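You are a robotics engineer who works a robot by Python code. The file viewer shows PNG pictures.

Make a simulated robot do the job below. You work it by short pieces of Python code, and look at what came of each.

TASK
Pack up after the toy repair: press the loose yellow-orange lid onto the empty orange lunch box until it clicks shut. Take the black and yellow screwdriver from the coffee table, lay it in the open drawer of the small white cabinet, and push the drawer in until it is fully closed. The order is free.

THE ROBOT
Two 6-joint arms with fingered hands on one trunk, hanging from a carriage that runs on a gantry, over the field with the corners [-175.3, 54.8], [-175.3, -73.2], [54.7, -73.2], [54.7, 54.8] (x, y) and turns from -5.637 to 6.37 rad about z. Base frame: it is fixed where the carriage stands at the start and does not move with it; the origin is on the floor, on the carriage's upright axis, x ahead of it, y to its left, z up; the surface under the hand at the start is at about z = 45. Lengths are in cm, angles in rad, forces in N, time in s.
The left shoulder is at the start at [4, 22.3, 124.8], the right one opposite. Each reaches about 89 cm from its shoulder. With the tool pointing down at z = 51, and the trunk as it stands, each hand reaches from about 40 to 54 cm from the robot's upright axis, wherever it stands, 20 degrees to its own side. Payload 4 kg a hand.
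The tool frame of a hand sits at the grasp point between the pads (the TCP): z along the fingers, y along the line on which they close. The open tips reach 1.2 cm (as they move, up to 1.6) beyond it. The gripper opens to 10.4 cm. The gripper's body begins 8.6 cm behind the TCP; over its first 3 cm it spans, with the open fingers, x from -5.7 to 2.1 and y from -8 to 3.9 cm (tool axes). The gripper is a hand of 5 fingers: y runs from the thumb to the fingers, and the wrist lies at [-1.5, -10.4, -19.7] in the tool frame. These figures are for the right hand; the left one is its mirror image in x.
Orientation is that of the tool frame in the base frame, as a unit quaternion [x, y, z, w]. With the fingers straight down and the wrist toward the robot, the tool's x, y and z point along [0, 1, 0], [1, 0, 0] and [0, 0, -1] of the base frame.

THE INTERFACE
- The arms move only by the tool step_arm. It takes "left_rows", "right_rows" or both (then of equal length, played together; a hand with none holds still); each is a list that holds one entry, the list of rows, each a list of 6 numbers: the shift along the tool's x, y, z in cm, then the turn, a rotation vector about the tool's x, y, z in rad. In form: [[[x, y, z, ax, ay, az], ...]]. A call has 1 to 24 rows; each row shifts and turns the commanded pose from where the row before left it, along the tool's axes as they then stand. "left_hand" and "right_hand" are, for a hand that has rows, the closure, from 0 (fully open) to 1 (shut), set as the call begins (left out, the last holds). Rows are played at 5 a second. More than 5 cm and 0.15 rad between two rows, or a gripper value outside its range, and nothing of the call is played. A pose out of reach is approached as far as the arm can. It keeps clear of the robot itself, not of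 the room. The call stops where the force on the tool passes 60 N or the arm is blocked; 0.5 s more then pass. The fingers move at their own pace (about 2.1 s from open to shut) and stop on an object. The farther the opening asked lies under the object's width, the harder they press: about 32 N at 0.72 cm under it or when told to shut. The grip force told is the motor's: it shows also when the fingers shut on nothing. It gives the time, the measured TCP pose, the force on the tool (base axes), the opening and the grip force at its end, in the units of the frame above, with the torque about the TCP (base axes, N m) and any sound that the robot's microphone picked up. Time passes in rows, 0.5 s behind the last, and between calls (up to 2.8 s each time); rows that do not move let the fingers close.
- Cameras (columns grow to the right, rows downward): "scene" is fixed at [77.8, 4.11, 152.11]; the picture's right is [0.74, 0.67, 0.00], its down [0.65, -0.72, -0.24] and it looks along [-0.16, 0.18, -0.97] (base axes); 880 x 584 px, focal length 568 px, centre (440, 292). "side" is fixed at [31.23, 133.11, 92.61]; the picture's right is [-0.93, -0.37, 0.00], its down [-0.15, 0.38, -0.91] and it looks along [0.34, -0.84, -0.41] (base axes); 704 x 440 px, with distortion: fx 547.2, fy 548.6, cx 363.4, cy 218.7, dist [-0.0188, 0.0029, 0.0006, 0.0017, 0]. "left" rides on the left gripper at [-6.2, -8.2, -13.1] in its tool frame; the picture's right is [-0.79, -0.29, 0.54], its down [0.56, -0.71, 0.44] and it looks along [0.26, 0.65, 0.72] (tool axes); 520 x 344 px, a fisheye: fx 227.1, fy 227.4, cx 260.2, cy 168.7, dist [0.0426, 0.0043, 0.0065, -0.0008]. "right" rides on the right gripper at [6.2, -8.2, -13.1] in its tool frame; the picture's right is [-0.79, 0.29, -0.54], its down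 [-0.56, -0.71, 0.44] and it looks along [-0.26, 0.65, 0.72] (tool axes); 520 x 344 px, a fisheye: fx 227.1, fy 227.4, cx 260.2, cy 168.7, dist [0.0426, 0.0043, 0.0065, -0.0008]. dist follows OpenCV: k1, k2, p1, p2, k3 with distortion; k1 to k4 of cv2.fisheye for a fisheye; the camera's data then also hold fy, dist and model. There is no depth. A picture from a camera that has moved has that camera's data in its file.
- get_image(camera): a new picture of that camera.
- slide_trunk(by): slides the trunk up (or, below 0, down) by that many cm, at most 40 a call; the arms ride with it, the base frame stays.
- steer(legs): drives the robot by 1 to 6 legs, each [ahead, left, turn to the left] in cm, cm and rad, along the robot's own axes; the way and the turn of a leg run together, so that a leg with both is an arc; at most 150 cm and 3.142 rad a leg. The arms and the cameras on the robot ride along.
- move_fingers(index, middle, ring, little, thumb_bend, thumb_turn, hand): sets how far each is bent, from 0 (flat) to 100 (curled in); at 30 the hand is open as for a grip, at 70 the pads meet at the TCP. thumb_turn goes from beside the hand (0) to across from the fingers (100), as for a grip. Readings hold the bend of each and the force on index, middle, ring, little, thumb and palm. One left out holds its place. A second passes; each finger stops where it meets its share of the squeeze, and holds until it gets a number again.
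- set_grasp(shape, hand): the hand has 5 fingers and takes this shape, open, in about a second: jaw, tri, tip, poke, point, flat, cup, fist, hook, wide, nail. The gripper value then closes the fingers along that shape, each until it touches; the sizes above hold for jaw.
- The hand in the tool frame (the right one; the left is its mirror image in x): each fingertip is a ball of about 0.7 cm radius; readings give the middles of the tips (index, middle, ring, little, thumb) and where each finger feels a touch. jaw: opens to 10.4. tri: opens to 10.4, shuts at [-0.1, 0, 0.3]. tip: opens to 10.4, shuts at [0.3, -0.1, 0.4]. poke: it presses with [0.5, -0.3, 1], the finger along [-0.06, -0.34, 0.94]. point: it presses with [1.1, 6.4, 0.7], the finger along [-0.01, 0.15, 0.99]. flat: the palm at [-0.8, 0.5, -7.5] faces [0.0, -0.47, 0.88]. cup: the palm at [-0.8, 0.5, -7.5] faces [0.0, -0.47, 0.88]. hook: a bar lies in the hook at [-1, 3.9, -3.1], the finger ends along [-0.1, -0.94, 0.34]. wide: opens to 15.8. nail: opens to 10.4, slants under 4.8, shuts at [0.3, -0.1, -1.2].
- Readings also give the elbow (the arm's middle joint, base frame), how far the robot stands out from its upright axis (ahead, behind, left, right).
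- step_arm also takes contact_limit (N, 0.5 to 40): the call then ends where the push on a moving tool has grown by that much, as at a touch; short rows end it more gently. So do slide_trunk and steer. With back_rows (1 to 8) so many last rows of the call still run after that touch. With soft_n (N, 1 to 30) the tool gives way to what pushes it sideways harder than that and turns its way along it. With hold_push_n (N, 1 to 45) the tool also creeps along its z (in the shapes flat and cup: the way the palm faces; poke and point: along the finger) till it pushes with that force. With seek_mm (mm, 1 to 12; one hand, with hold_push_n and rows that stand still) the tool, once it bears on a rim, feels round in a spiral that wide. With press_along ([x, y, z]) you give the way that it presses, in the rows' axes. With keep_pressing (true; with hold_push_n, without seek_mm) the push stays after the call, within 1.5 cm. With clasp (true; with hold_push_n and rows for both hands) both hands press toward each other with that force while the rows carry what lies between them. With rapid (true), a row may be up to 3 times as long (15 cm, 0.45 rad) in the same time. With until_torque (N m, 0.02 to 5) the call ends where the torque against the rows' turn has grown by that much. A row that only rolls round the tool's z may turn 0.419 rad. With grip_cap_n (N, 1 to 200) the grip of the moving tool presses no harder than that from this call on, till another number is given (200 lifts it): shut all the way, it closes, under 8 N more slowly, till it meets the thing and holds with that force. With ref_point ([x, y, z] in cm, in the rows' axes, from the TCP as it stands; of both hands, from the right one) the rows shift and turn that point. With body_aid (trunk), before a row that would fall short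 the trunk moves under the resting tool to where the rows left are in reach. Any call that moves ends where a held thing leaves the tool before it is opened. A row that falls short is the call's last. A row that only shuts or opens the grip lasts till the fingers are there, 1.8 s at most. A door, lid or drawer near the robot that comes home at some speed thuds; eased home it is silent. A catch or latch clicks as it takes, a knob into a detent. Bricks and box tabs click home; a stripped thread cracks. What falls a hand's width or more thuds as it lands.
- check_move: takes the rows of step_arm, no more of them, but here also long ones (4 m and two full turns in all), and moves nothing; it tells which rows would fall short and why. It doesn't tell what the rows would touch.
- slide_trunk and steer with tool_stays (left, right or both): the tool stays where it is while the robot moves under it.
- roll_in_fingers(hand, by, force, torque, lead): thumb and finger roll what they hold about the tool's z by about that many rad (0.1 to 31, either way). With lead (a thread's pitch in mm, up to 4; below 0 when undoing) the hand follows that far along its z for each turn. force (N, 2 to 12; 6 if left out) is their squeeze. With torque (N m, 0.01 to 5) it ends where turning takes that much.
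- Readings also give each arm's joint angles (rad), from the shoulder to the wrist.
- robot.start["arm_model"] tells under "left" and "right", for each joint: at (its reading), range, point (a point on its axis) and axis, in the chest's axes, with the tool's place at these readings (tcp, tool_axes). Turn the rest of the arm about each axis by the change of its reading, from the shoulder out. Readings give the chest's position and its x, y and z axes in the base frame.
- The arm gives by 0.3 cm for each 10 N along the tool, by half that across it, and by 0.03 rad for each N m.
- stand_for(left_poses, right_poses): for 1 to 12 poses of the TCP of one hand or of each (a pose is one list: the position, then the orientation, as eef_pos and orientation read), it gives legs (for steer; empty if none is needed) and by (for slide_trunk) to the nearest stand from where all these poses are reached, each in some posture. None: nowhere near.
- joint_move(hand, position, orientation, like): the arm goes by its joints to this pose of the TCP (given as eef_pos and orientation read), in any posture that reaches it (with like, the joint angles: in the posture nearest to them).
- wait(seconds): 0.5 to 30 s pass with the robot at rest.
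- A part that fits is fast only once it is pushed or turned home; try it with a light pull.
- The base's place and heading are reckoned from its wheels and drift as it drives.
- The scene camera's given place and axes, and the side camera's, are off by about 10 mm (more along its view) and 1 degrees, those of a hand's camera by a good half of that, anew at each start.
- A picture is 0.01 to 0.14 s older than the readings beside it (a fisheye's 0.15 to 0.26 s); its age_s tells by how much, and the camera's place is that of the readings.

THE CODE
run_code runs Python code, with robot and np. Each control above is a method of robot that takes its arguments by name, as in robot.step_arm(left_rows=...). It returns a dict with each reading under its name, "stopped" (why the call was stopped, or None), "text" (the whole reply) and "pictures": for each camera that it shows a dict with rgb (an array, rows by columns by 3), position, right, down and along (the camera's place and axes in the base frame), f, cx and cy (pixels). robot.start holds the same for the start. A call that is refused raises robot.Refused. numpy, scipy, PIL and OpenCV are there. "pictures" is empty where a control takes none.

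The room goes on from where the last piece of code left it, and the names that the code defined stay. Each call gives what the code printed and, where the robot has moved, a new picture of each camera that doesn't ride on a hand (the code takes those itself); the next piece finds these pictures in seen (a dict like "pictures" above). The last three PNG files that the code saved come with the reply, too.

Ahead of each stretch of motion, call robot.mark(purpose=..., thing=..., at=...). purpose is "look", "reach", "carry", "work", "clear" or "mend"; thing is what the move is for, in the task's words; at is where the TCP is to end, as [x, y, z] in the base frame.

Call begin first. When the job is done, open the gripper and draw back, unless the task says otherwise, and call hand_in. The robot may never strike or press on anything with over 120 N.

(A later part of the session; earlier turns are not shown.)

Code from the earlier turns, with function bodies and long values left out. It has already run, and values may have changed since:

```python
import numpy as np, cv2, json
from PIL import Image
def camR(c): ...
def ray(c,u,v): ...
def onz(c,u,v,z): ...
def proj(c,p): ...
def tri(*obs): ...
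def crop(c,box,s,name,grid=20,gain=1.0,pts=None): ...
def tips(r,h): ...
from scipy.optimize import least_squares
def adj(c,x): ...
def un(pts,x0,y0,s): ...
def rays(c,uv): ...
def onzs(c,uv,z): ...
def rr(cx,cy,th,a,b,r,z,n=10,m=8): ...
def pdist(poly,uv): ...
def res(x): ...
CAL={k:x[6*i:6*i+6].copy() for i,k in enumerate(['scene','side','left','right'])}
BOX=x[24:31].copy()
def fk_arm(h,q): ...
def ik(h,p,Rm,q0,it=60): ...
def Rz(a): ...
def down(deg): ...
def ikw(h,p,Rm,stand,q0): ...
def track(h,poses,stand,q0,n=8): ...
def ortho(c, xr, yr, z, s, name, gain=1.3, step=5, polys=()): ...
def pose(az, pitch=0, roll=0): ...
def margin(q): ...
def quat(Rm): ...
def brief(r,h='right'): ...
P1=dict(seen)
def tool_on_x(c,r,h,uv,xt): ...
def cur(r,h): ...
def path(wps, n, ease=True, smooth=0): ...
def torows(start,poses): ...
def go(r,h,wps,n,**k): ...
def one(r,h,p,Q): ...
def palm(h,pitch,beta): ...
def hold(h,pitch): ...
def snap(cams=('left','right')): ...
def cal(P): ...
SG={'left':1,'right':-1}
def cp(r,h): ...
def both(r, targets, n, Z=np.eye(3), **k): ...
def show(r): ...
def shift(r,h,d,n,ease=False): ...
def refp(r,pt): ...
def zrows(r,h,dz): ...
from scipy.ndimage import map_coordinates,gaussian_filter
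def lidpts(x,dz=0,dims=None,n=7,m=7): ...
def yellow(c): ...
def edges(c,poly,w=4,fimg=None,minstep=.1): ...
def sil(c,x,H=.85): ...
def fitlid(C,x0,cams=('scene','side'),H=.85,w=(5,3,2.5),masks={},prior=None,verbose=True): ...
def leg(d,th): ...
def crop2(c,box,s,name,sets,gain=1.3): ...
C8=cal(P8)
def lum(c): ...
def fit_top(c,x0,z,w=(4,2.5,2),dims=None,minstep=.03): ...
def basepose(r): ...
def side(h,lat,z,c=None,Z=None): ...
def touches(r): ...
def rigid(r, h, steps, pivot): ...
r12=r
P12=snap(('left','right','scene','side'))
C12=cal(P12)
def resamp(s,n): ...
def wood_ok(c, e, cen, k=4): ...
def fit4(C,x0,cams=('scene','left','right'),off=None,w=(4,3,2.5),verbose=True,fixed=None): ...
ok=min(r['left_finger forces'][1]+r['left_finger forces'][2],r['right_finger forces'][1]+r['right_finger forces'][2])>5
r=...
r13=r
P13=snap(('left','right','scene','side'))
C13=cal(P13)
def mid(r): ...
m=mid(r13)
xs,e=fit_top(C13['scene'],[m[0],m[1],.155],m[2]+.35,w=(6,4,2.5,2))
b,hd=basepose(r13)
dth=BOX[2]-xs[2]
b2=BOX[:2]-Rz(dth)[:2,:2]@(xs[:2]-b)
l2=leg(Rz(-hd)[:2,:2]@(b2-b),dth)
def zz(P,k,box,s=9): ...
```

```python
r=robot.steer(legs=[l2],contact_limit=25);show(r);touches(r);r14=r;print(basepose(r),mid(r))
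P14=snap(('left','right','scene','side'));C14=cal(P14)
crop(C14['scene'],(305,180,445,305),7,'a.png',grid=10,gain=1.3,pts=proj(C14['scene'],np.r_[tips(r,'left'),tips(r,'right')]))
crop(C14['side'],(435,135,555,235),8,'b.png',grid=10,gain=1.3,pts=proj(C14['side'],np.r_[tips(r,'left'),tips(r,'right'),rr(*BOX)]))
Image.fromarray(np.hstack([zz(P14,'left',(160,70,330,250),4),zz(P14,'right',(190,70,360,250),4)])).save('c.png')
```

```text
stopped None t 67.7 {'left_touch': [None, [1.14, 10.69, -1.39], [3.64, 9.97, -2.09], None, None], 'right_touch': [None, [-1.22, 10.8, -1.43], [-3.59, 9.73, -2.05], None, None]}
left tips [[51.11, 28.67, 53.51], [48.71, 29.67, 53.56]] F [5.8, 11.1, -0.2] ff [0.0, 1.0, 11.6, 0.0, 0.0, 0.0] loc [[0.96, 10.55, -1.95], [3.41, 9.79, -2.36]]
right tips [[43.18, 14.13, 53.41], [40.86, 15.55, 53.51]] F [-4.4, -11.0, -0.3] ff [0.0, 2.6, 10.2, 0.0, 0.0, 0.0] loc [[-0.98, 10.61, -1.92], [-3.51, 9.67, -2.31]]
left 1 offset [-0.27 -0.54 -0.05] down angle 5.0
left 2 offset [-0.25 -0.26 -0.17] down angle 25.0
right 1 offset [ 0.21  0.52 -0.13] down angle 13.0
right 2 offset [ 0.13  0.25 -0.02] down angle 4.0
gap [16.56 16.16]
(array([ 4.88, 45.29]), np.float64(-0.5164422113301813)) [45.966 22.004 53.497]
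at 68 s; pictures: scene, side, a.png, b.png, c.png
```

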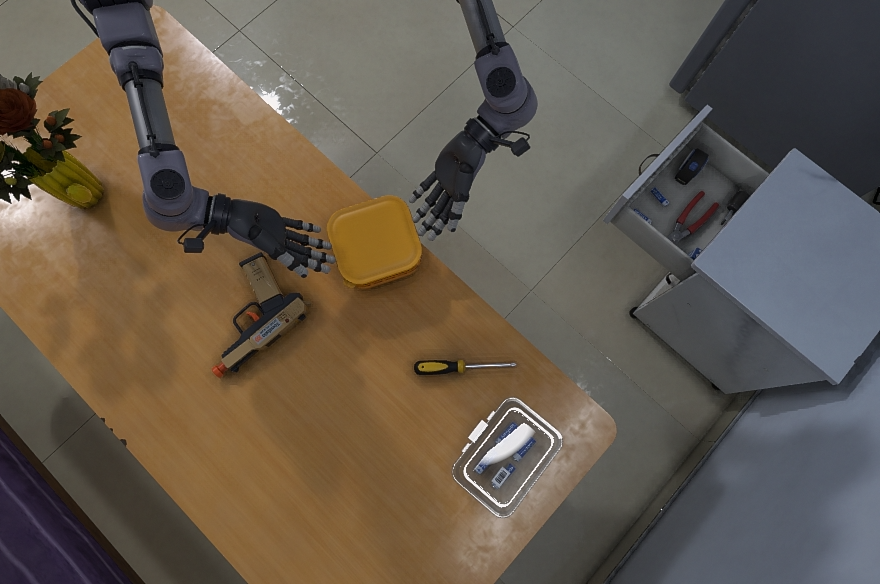

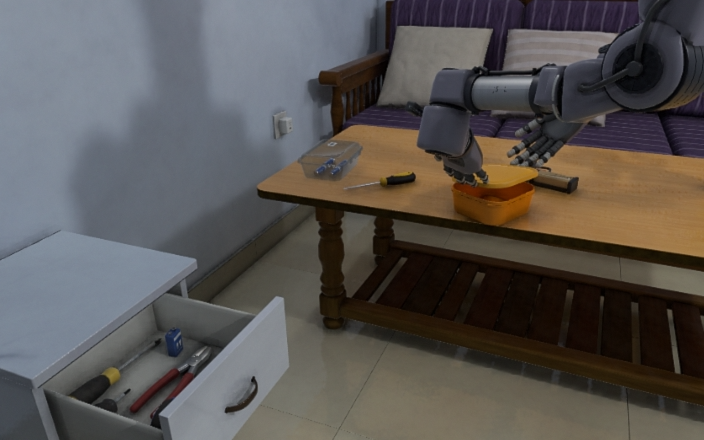

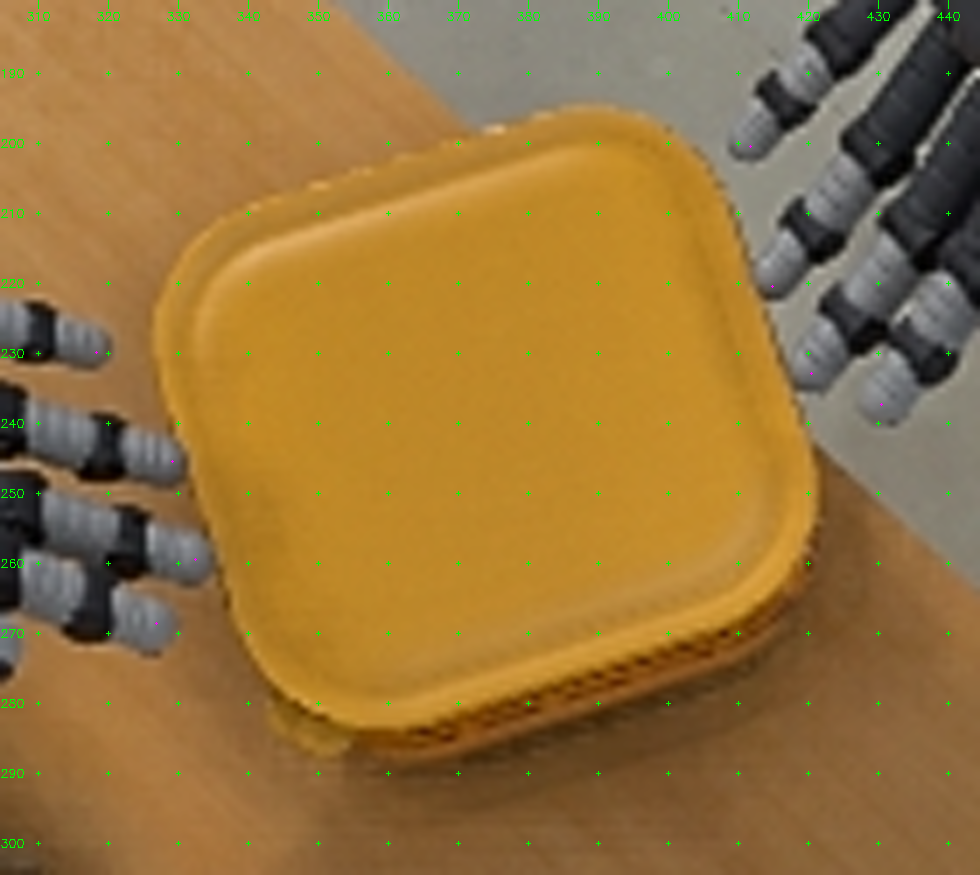

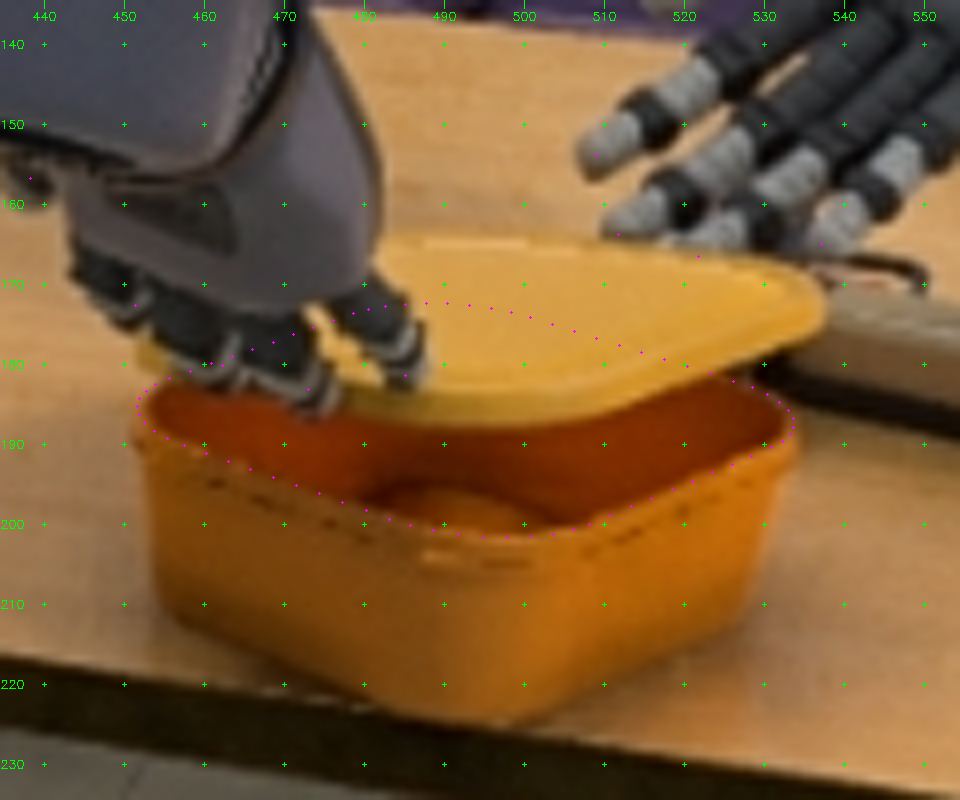

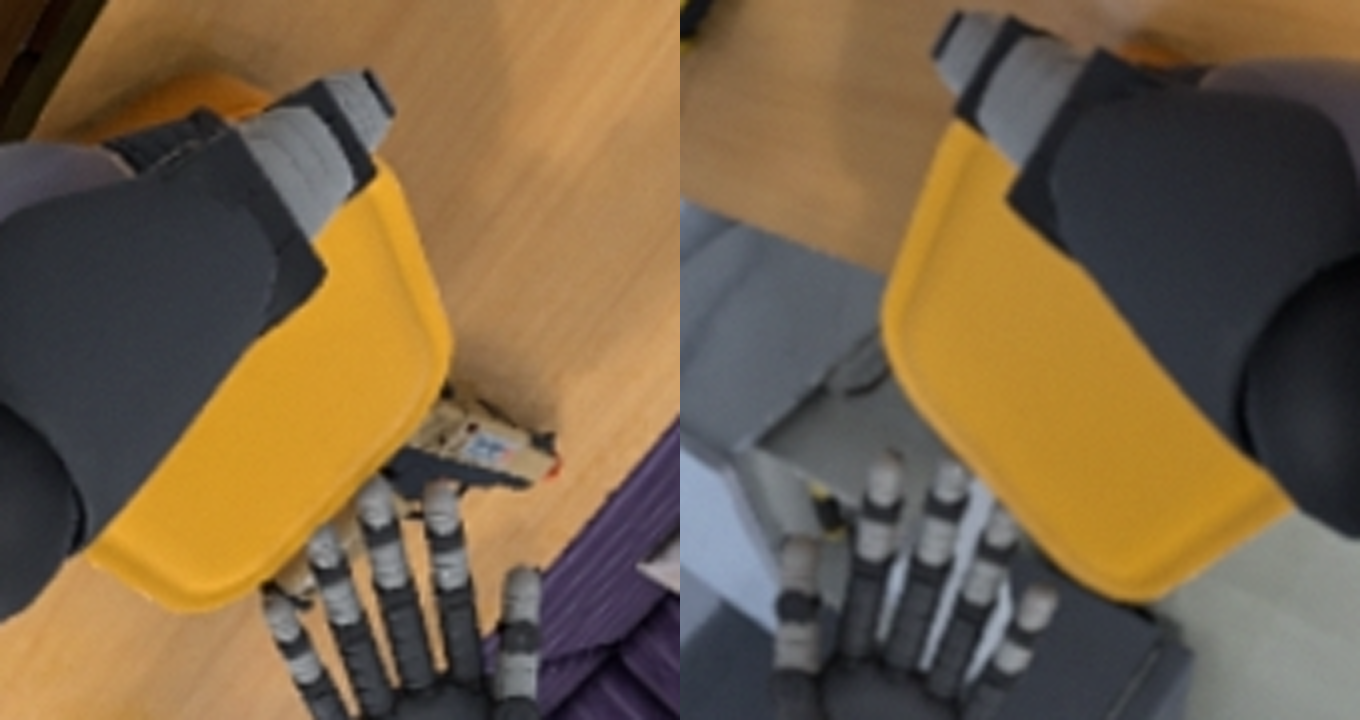

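```python
def fitSD(C,x0,side_pts,H=.8,verbose=True):
    x=np.array(x0,float);c=C['scene']
    for ww in(5,3,2.5):
        pl=resamp(proj(c,lidpts(x)),110)
        e1,_=edges(c,pl,ww,fimg=lum(c),minstep=.025)
        f=lambda y:np.r_[pdist(proj(c,lidpts(y,-.1)),e1)/.4,pdist(sil(C['side'],y,H),side_pts)/.25]
        s=least_squares(f,x,loss='cauchy',x_scale=[1,1,1,.1,.1,.1],jac=lambda y:np.array([(f(y+d)-f(y-d))/(2*d.sum()) for d in np.diag([.02,.02,.02,.002,.002,.002])]).T);x=s.x
    print('lid',np.round(x[:3],2),'yaw,pitch,roll',np.round(np.degrees(x[3:]),2),len(e1),np.round(np.median(np.abs(s.fun[:len(e1)]))*.4,2),np.round(s.fun[len(e1):]*.25,1))
    return x,e1
sp=un([(400,234),(450,235),(520,236),(600,238),(680,247),(760,258),(810,275),(827,300),(815,325),(750,353),(680,385),(600,417),(540,427),(480,428),(420,424),(360,414),(140,362),(137,345)],435,135,8)
x14,e=fitSD(C14,[45.9,22,53.8,BOX[2],.08,0],sp)
for cams in(('left',),('right',)): fit4(C14,x14,cams,w=(6,4,3,2.5))
print(BOX)
crop2(C14['scene'],(315,185,435,295),8,'a.png',[e,proj(C14['scene'],lidpts(x14))])
crop2(C14['side'],(440,150,545,210),10,'b.png',[proj(C14['side'],lidpts(x14)),proj(C14['side'],lidpts(x14,-.8))])
```

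```text
lid [45.77 22.06 53.42] yaw,pitch,roll [-27.48   9.87  -0.64] 110 0.33 [-1.5 -0.5  0.  -0.5 -0.3  0.1  0.7 -0.4 -0.2 -0.1 -0.4 -0.4  0.   0.6  1.   1.4  0.4 -0.1]
lid [45.96 21.95 53.69] yaw,pitch,roll [-27.95   7.46   0.91] {'left': (48, 0.11)}
lid [46.92 22.82 52.41] yaw,pitch,roll [-27.32   7.15   0.75] {'right': (24, 0.07)}
[45.816 22.121 -0.482 13.66  14.893  3.493 50.631]
at 68 s; pictures: a.png, b.png
```

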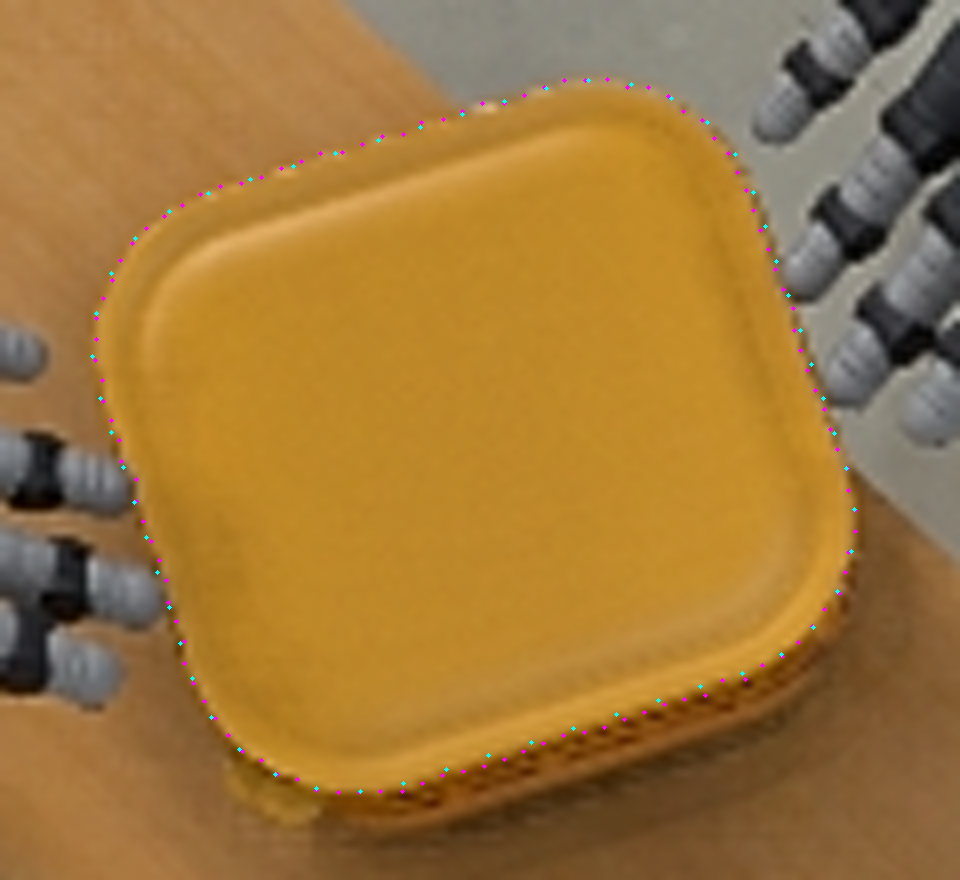

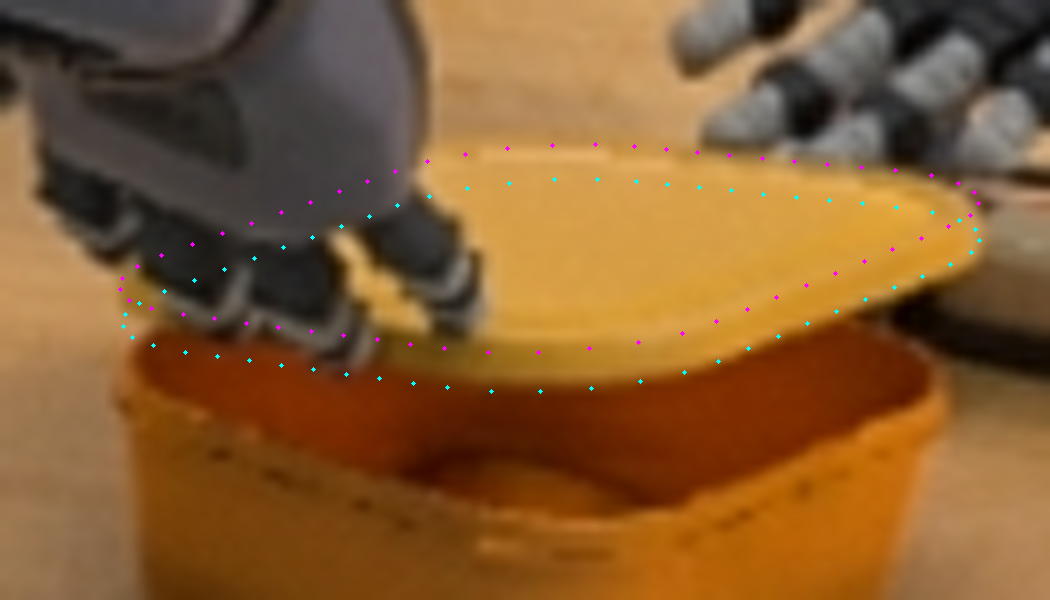

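```python
ZB=Rz(BOX[2]);piv=(tips(r14,'left')[2]+tips(r14,'right')[2])/2
fr=np.array([.1,.3,.55,.8,.95,1,1,1]);fz=np.array([0,.05,.2,.45,.7,.9,1,1])
d=np.array([0.04,0.05,-1.7])
rows={h+'_rows':rigid(r14,h,[(d*z,-np.radians(9)*a*ZB[:,1]) for z,a in zip(fz,fr)],piv) for h in SG}
t=robot.check_move(**rows)['text'];print(t[:100]);assert 'short' not in t
r=robot.step_arm(**rows,clasp=True,hold_push_n=12);show(r);touches(r);r15=r;print(mid(r))
P15=snap(('left','right','scene','side'));C15=cal(P15)
crop(C15['scene'],(305,180,445,305),7,'a.png',grid=10,gain=1.3)
crop(C15['side'],(440,150,545,230),10,'b.png',grid=10,gain=1.3,pts=proj(C15['side'],rr(*BOX)))
Image.fromarray(np.hstack([zz(P15,'left',(160,70,330,250),4),zz(P15,'right',(190,70,360,250),4)])).save('c.png')
```

```text
every row is in reach
left fingertips at the last pose, as now bent (base frame): [[52.6, 28.2, 54.3
stopped None t 69.8 {'left_touch': [None, [1.19, 10.7, -1.25], [3.62, 9.82, -1.96], None, None], 'right_touch': [None, [-1.11, 10.75, -1.51], [-3.68, 9.77, -1.95], None, None]}
left tips [[50.87, 28.85, 52.35], [48.61, 29.86, 51.98]] F [5.5, 11.9, -0.5] ff [0.0, 1.2, 11.9, 0.1, 0.1, 0.0] loc [[1.07, 10.52, -1.87], [3.41, 9.79, -2.36]]
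right tips [[43.27, 14.05, 52.18], [40.97, 15.47, 51.84]] F [-6.6, -12.1, -0.6] ff [0.1, 2.2, 10.5, 0.0, 0.0, 0.0] loc [[-0.98, 10.61, -1.92], [-3.51, 9.67, -2.31]]
left 1 offset [-0.2  -0.62 -0.05] down angle 4.0
left 2 offset [-0.28 -0.36 -0.  ] down angle 0.0
right 1 offset [ 0.23  0.38 -0.07] down angle 9.0
right 2 offset [ 0.16  0.37 -0.06] down angle 9.0
gap [16.63 16.29]
[45.928 22.056 52.086]
at 70 s; pictures: scene, side, a.png, b.png, c.png
```

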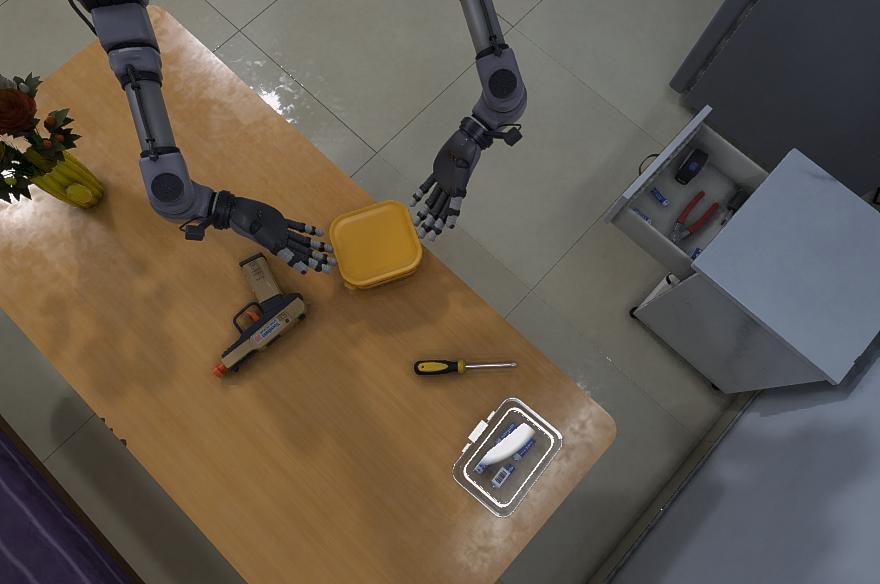

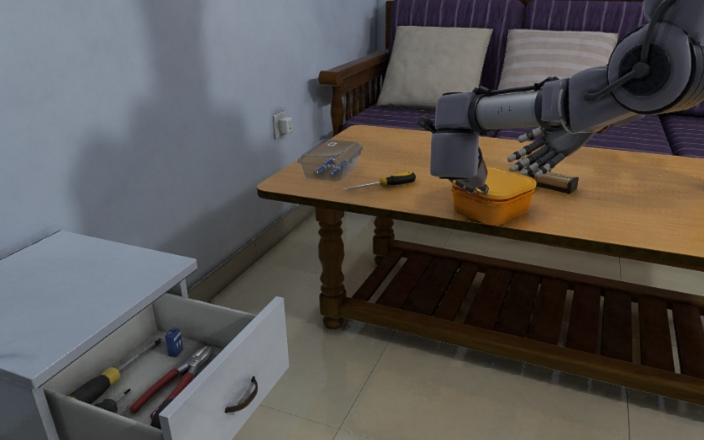

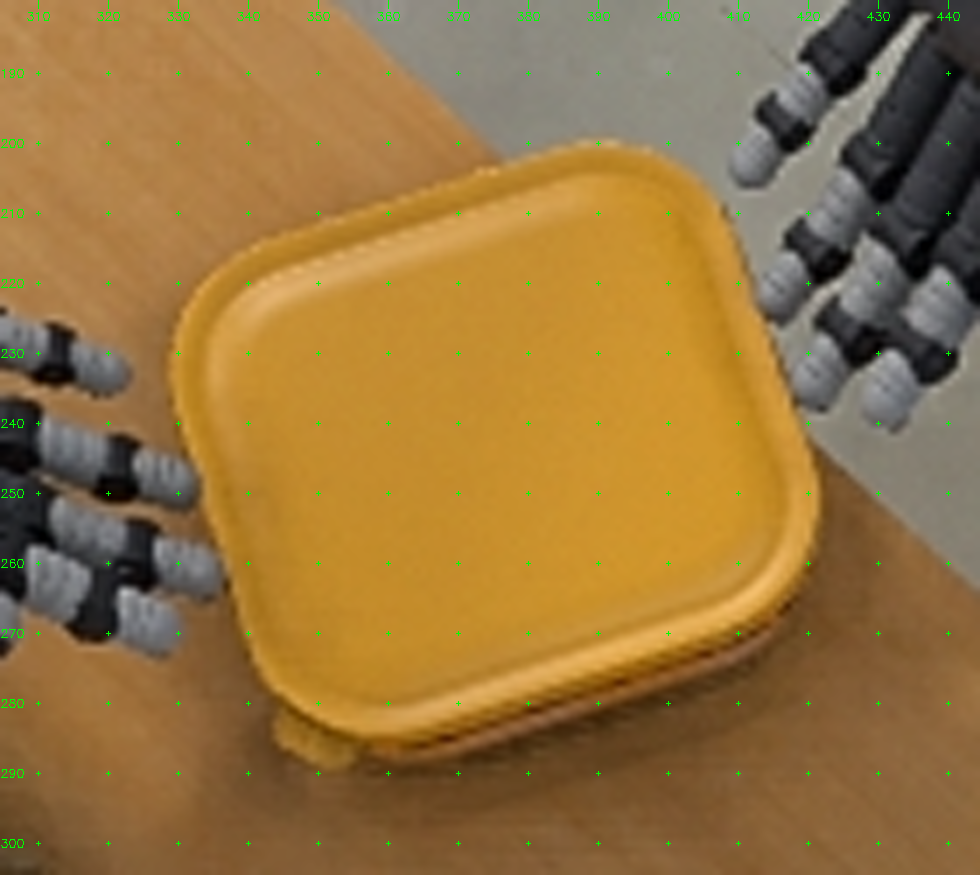

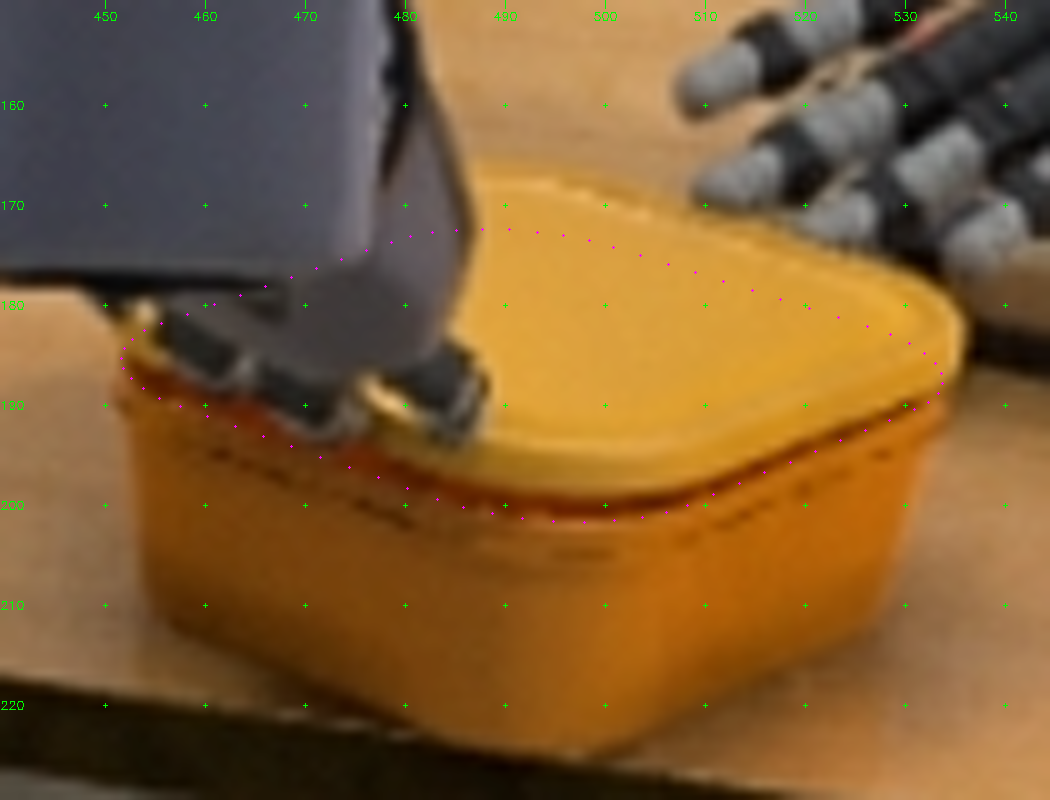

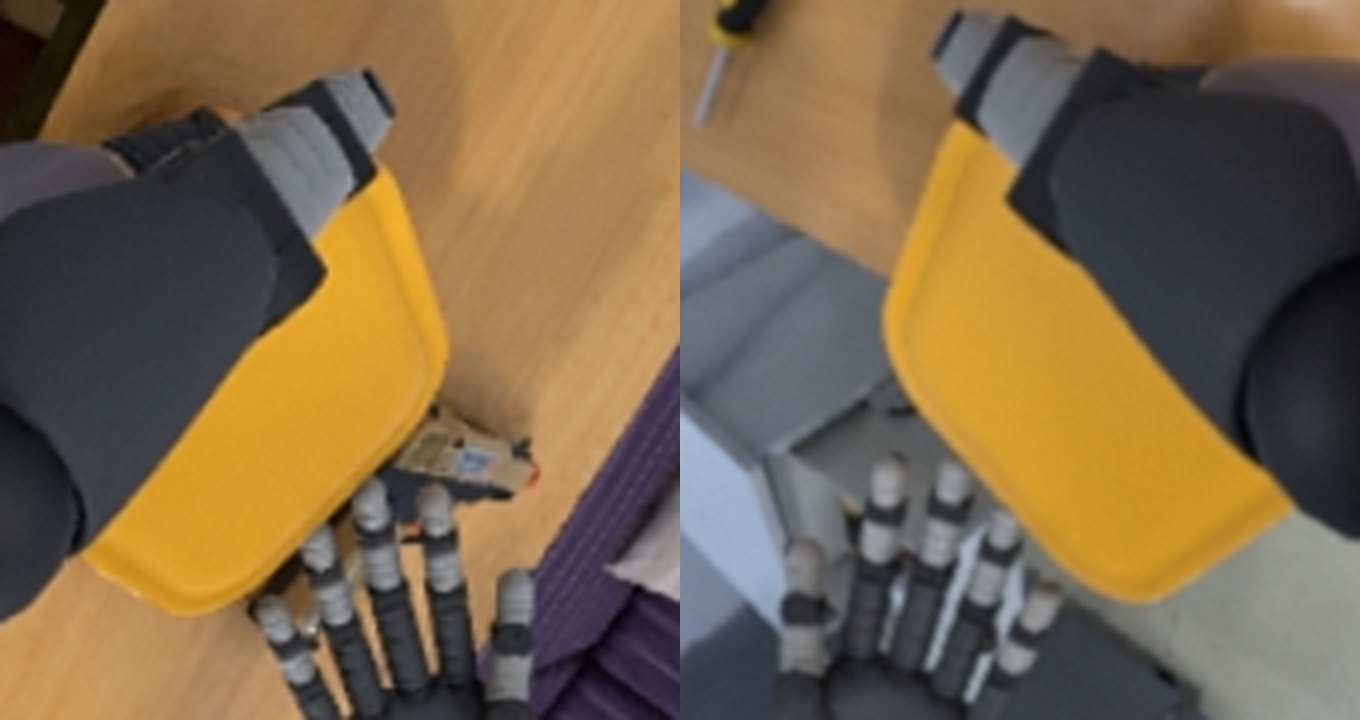

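```python
sp=un([(490,163),(550,170),(650,195),(750,220),(850,250),(920,278),(955,305),(965,340),(950,385),(880,412),(780,452),(700,486),(620,497),(540,492),(450,470),(390,448),(135,355),(122,335)],440,150,10)
x15,e=fitSD(C15,[45.8,22.1,51.9,BOX[2],0,0],sp)
fit_top(C15['scene'],[45.8,22.1,BOX[2]],x15[2]-.1)
# box rim, refit in the scene picture with ridge points
c=C8['scene'];pl=resamp(proj(c,rr(*BOX)),100);T=np.roll(pl,-1,0)-np.roll(pl,1,0);N=np.c_[T[:,1],-T[:,0]];N/=np.linalg.norm(N,axis=1)[:,None]
c=C1=adj(P1['scene'],CAL['scene']);im=c['rgb'].astype(float);f_=im[...,0]+.5*im[...,1]-.5*im[...,2];s_=np.arange(-2,2.01,.1);pts=[]
for p,n in zip(pl,N):
    q=p+s_[:,None]*n;v=map_coordinates(f_,[q[:,1],q[:,0]],order=3);k=v.argmax()
    if 2<k<len(s_)-3: pts.append(q[k])
pts=np.array(pts);s=least_squares(lambda y:pdist(proj(c,rr(*y,BOX[5],BOX[6])),pts),BOX[:5],loss='cauchy',f_scale=.3);print('box',s.x,np.degrees(s.x[2]),len(pts))
crop2(C15['scene'],(315,185,435,295),8,'a.png',[e,proj(C15['scene'],lidpts(x15))])
crop2(C15['side'],(440,150,545,210),10,'b.png',[proj(C15['side'],lidpts(x15)),proj(C15['side'],lidpts(x15,-.8))])
```

```text
lid [45.78 22.07 52.  ] yaw,pitch,roll [-27.46   0.45   0.41] 105 0.22 [-0.9 -0.5 -0.1 -0.5 -0.4  0.1  0.4 -0.  -0.9 -0.5 -0.4 -0.6 -0.2  0.2  0.7  0.9  0.7  0.9]
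[45.77 22.07] yaw -27.67 size px -0.07 53 0.23
box [45.744 22.086 -0.483 13.614 14.728] -27.672192406140038 97
at 70 s; pictures: a.png, b.png
```

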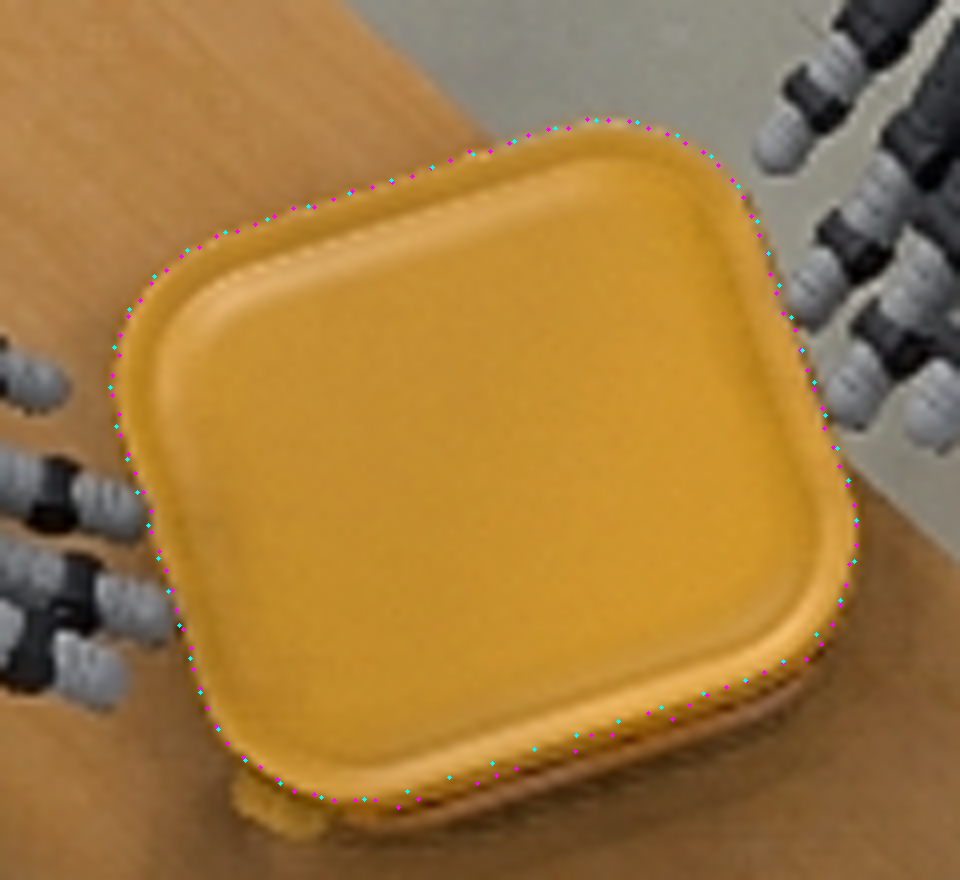

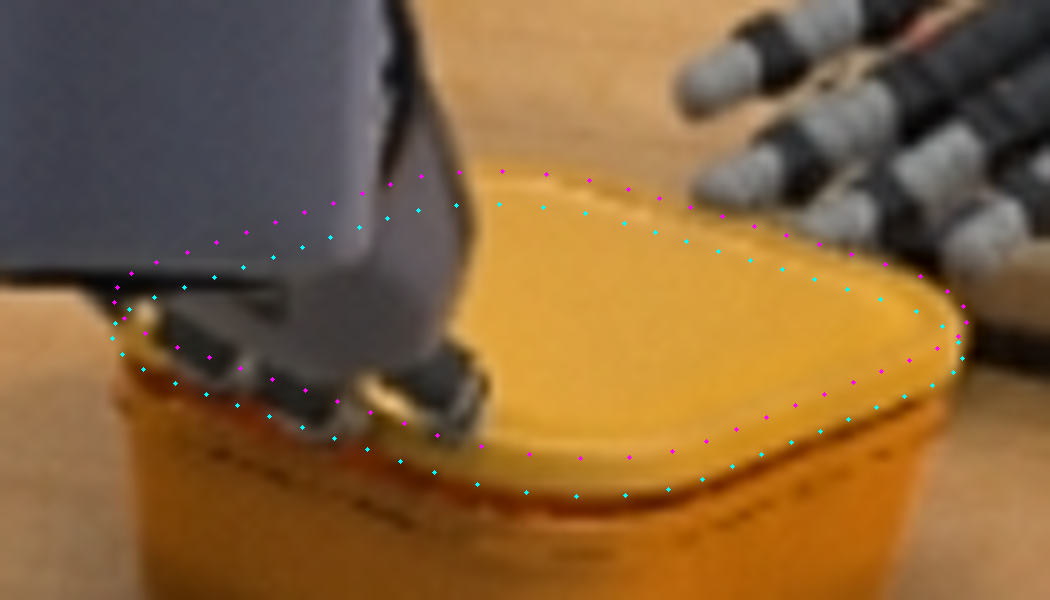

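```python
prof=[-.15,-.15,-.15,-.12,-.1,-.1,-.1,-.1,-.1,-.1]
try:
    r=robot.step_arm(left_rows=zrows(r15,'left',prof),right_rows=zrows(r15,'right',prof),clasp=True,hold_push_n=12,contact_limit=3.5)
except robot.Refused as ex:
    print('refused',ex)
    r=robot.step_arm(left_rows=zrows(r15,'left',prof),right_rows=zrows(r15,'right',prof),contact_limit=3.5)
show(r);touches(r);r16=r;print(mid(r))
P16=snap(('left','right','scene','side'));C16=cal(P16)
crop(C16['scene'],(305,180,445,305),7,'a.png',grid=10,gain=1.3)
crop(C16['side'],(440,150,545,230),10,'b.png',grid=10,gain=1.3,pts=proj(C16['side'],rr(*BOX)))
```

```text
stopped stopped in row 10 (left hand): the force on the tool changed by as much as was asked; the commanded pose now lies on the row's line, as far along as the tool got t 72.4 {'left_touch': [None, None, [3.63, 9.3, -1.49], None, None], 'right_touch': [None, None, [-3.59, 9.26, -1.43], None, None], 'stopped in row 10 (left hand)': "the force on the tool changed by as much as was asked; the commanded pose now lies on the row's line, as far along as the tool got"}
left tips [[51.3, 29.26, 51.21], [48.64, 30.01, 51.43]] F [1.8, 3.6, -0.2] ff [0.0, 0.1, 4.5, 0.0, 0.0, 0.1] loc [[1.07, 10.52, -1.87], [3.52, 9.21, -1.88]]
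right tips [[42.97, 13.78, 50.9], [40.85, 15.36, 51.04]] F [-2.0, -3.7, -0.5] ff [0.0, 0.1, 4.5, 0.1, 0.0, 0.0] loc [[-1.04, 10.5, -1.8], [-3.35, 9.21, -1.85]]
left 2 offset [-0.16 -0.38 -0.03] down angle 4.0
right 2 offset [ 0.12  0.47 -0.04] down angle 5.0
gap [17.58 16.6 ]
[45.938 22.1   51.145]
at 73 s; pictures: scene, side, a.png, b.png
```

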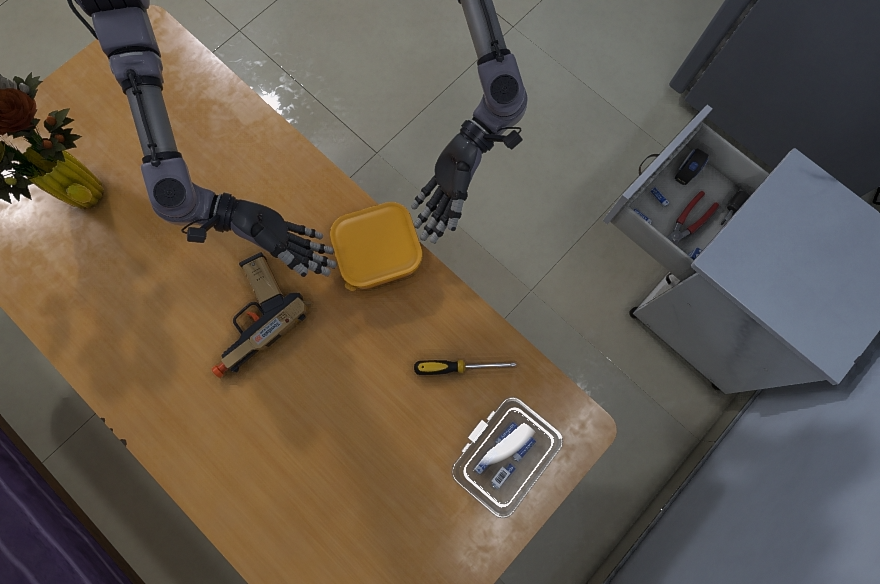

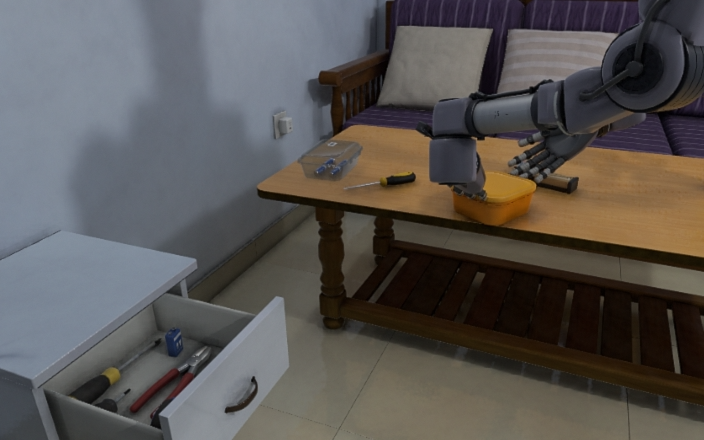

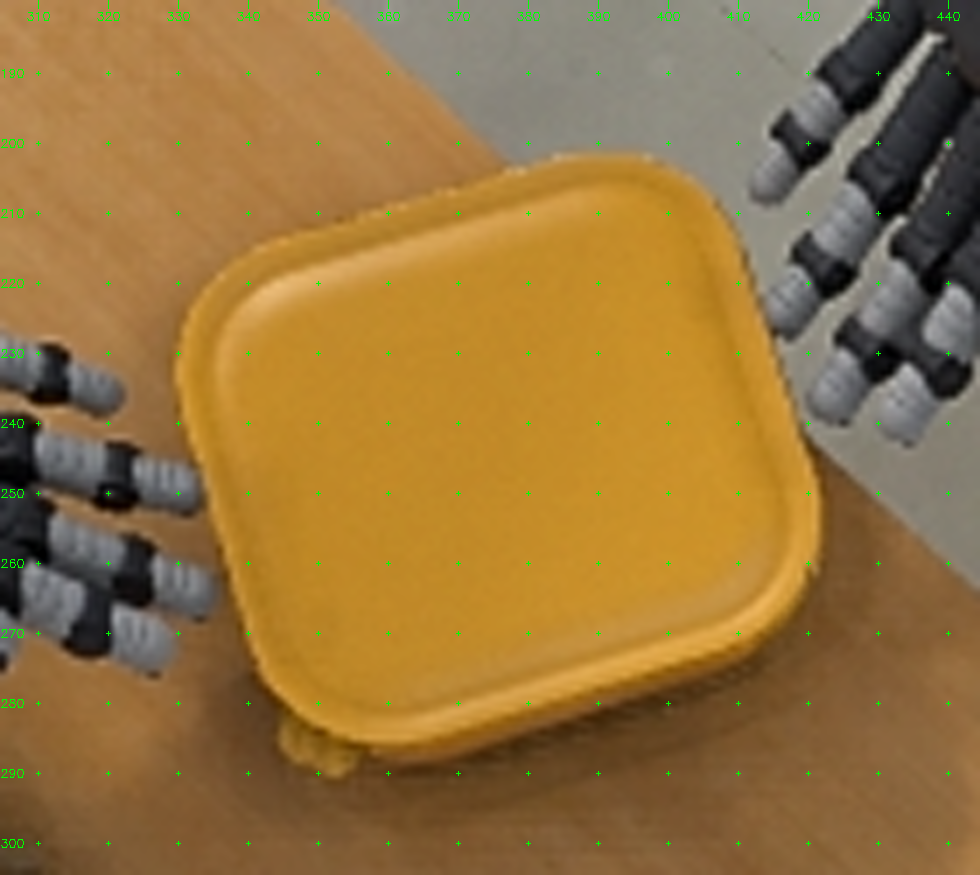

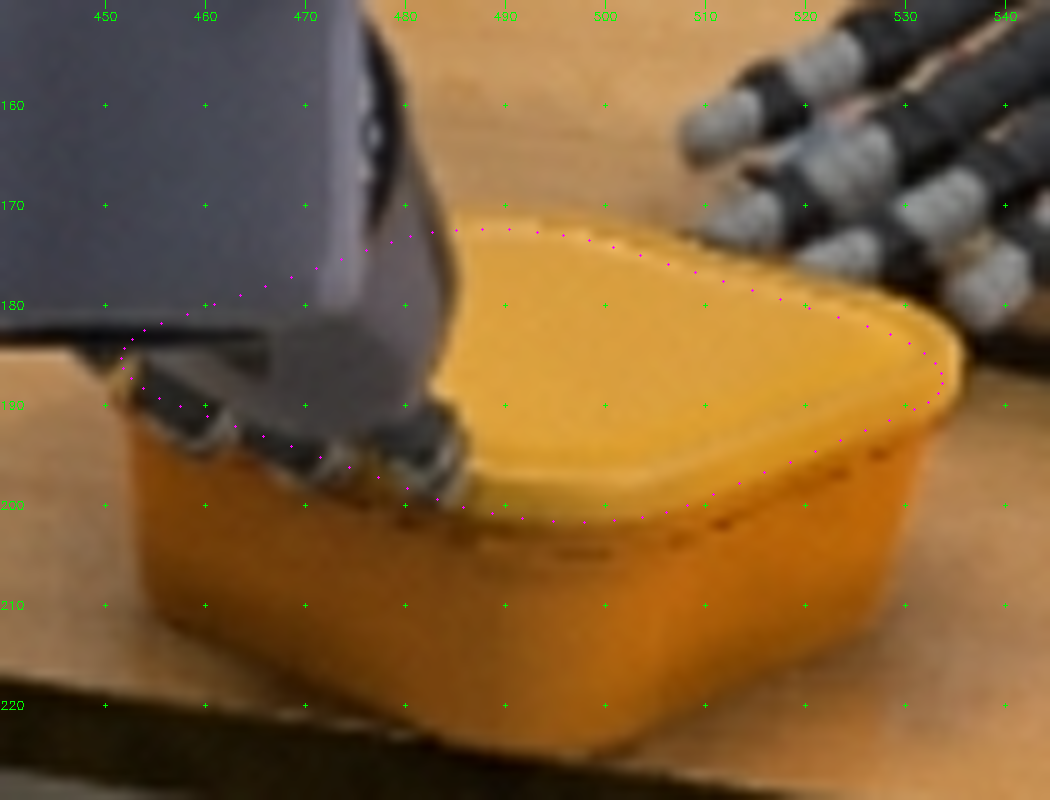

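```python
sp=un([(470,214),(530,217),(600,226),(680,245),(760,262),(850,281),(920,302),(955,335),(964,365),(945,415),(880,440),(780,476),(700,508),(620,523),(540,523),(480,515),(113,385),(116,365)],440,150,10)
x16,e=fitSD(C16,[45.8,22.1,51.2,BOX[2],0,0],sp)
fit_top(C16['scene'],[45.8,22.1,BOX[2]],x16[2]-.1)
for cams in(('left',),('right',)): fit4(C15,x15,cams,w=(6,4,3,2.5));fit4(C16,x16,cams,w=(6,4,3,2.5))
Image.fromarray(np.hstack([zz(P16,'left',(160,70,330,250),4),zz(P16,'right',(190,70,360,250),4)])).save('c.png')
crop2(C16['side'],(440,160,545,215),10,'b.png',[proj(C16['side'],lidpts(x16)),proj(C16['side'],lidpts(x16,-.8))])
crop2(C16['scene'],(315,185,435,295),8,'a.png',[proj(C16['scene'],rr(*BOX)),proj(C16['scene'],lidpts(x16))])
```

```text
lid [45.8  22.12 51.03] yaw,pitch,roll [-28.6    4.95  -1.16] 109 0.22 [-1.4 -0.8 -0.3  0.   0.  -0.   0.3  0.8 -0.1 -1.8 -1.5 -0.8 -0.5  0.1  0.6  1.   0.4  0.5]
[45.64 22.19] yaw -28.47 size px 0.11 50 0.37
lid [46.17 22.19 52.27] yaw,pitch,roll [-27.71  -1.47   0.54] {'left': (49, 0.07)}
lid [46.07 22.04 51.82] yaw,pitch,roll [-27.75   3.45   0.85] {'left': (52, 0.1)}
lid [45.15 21.4  52.32] yaw,pitch,roll [-31.91  -3.44  -6.12] {'right': (24, 0.14)}
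lid [45.73 21.72 51.39] yaw,pitch,roll [-26.79   1.39   3.27] {'right': (18, 0.1)}
at 73 s; pictures: c.png, b.png, a.png
```

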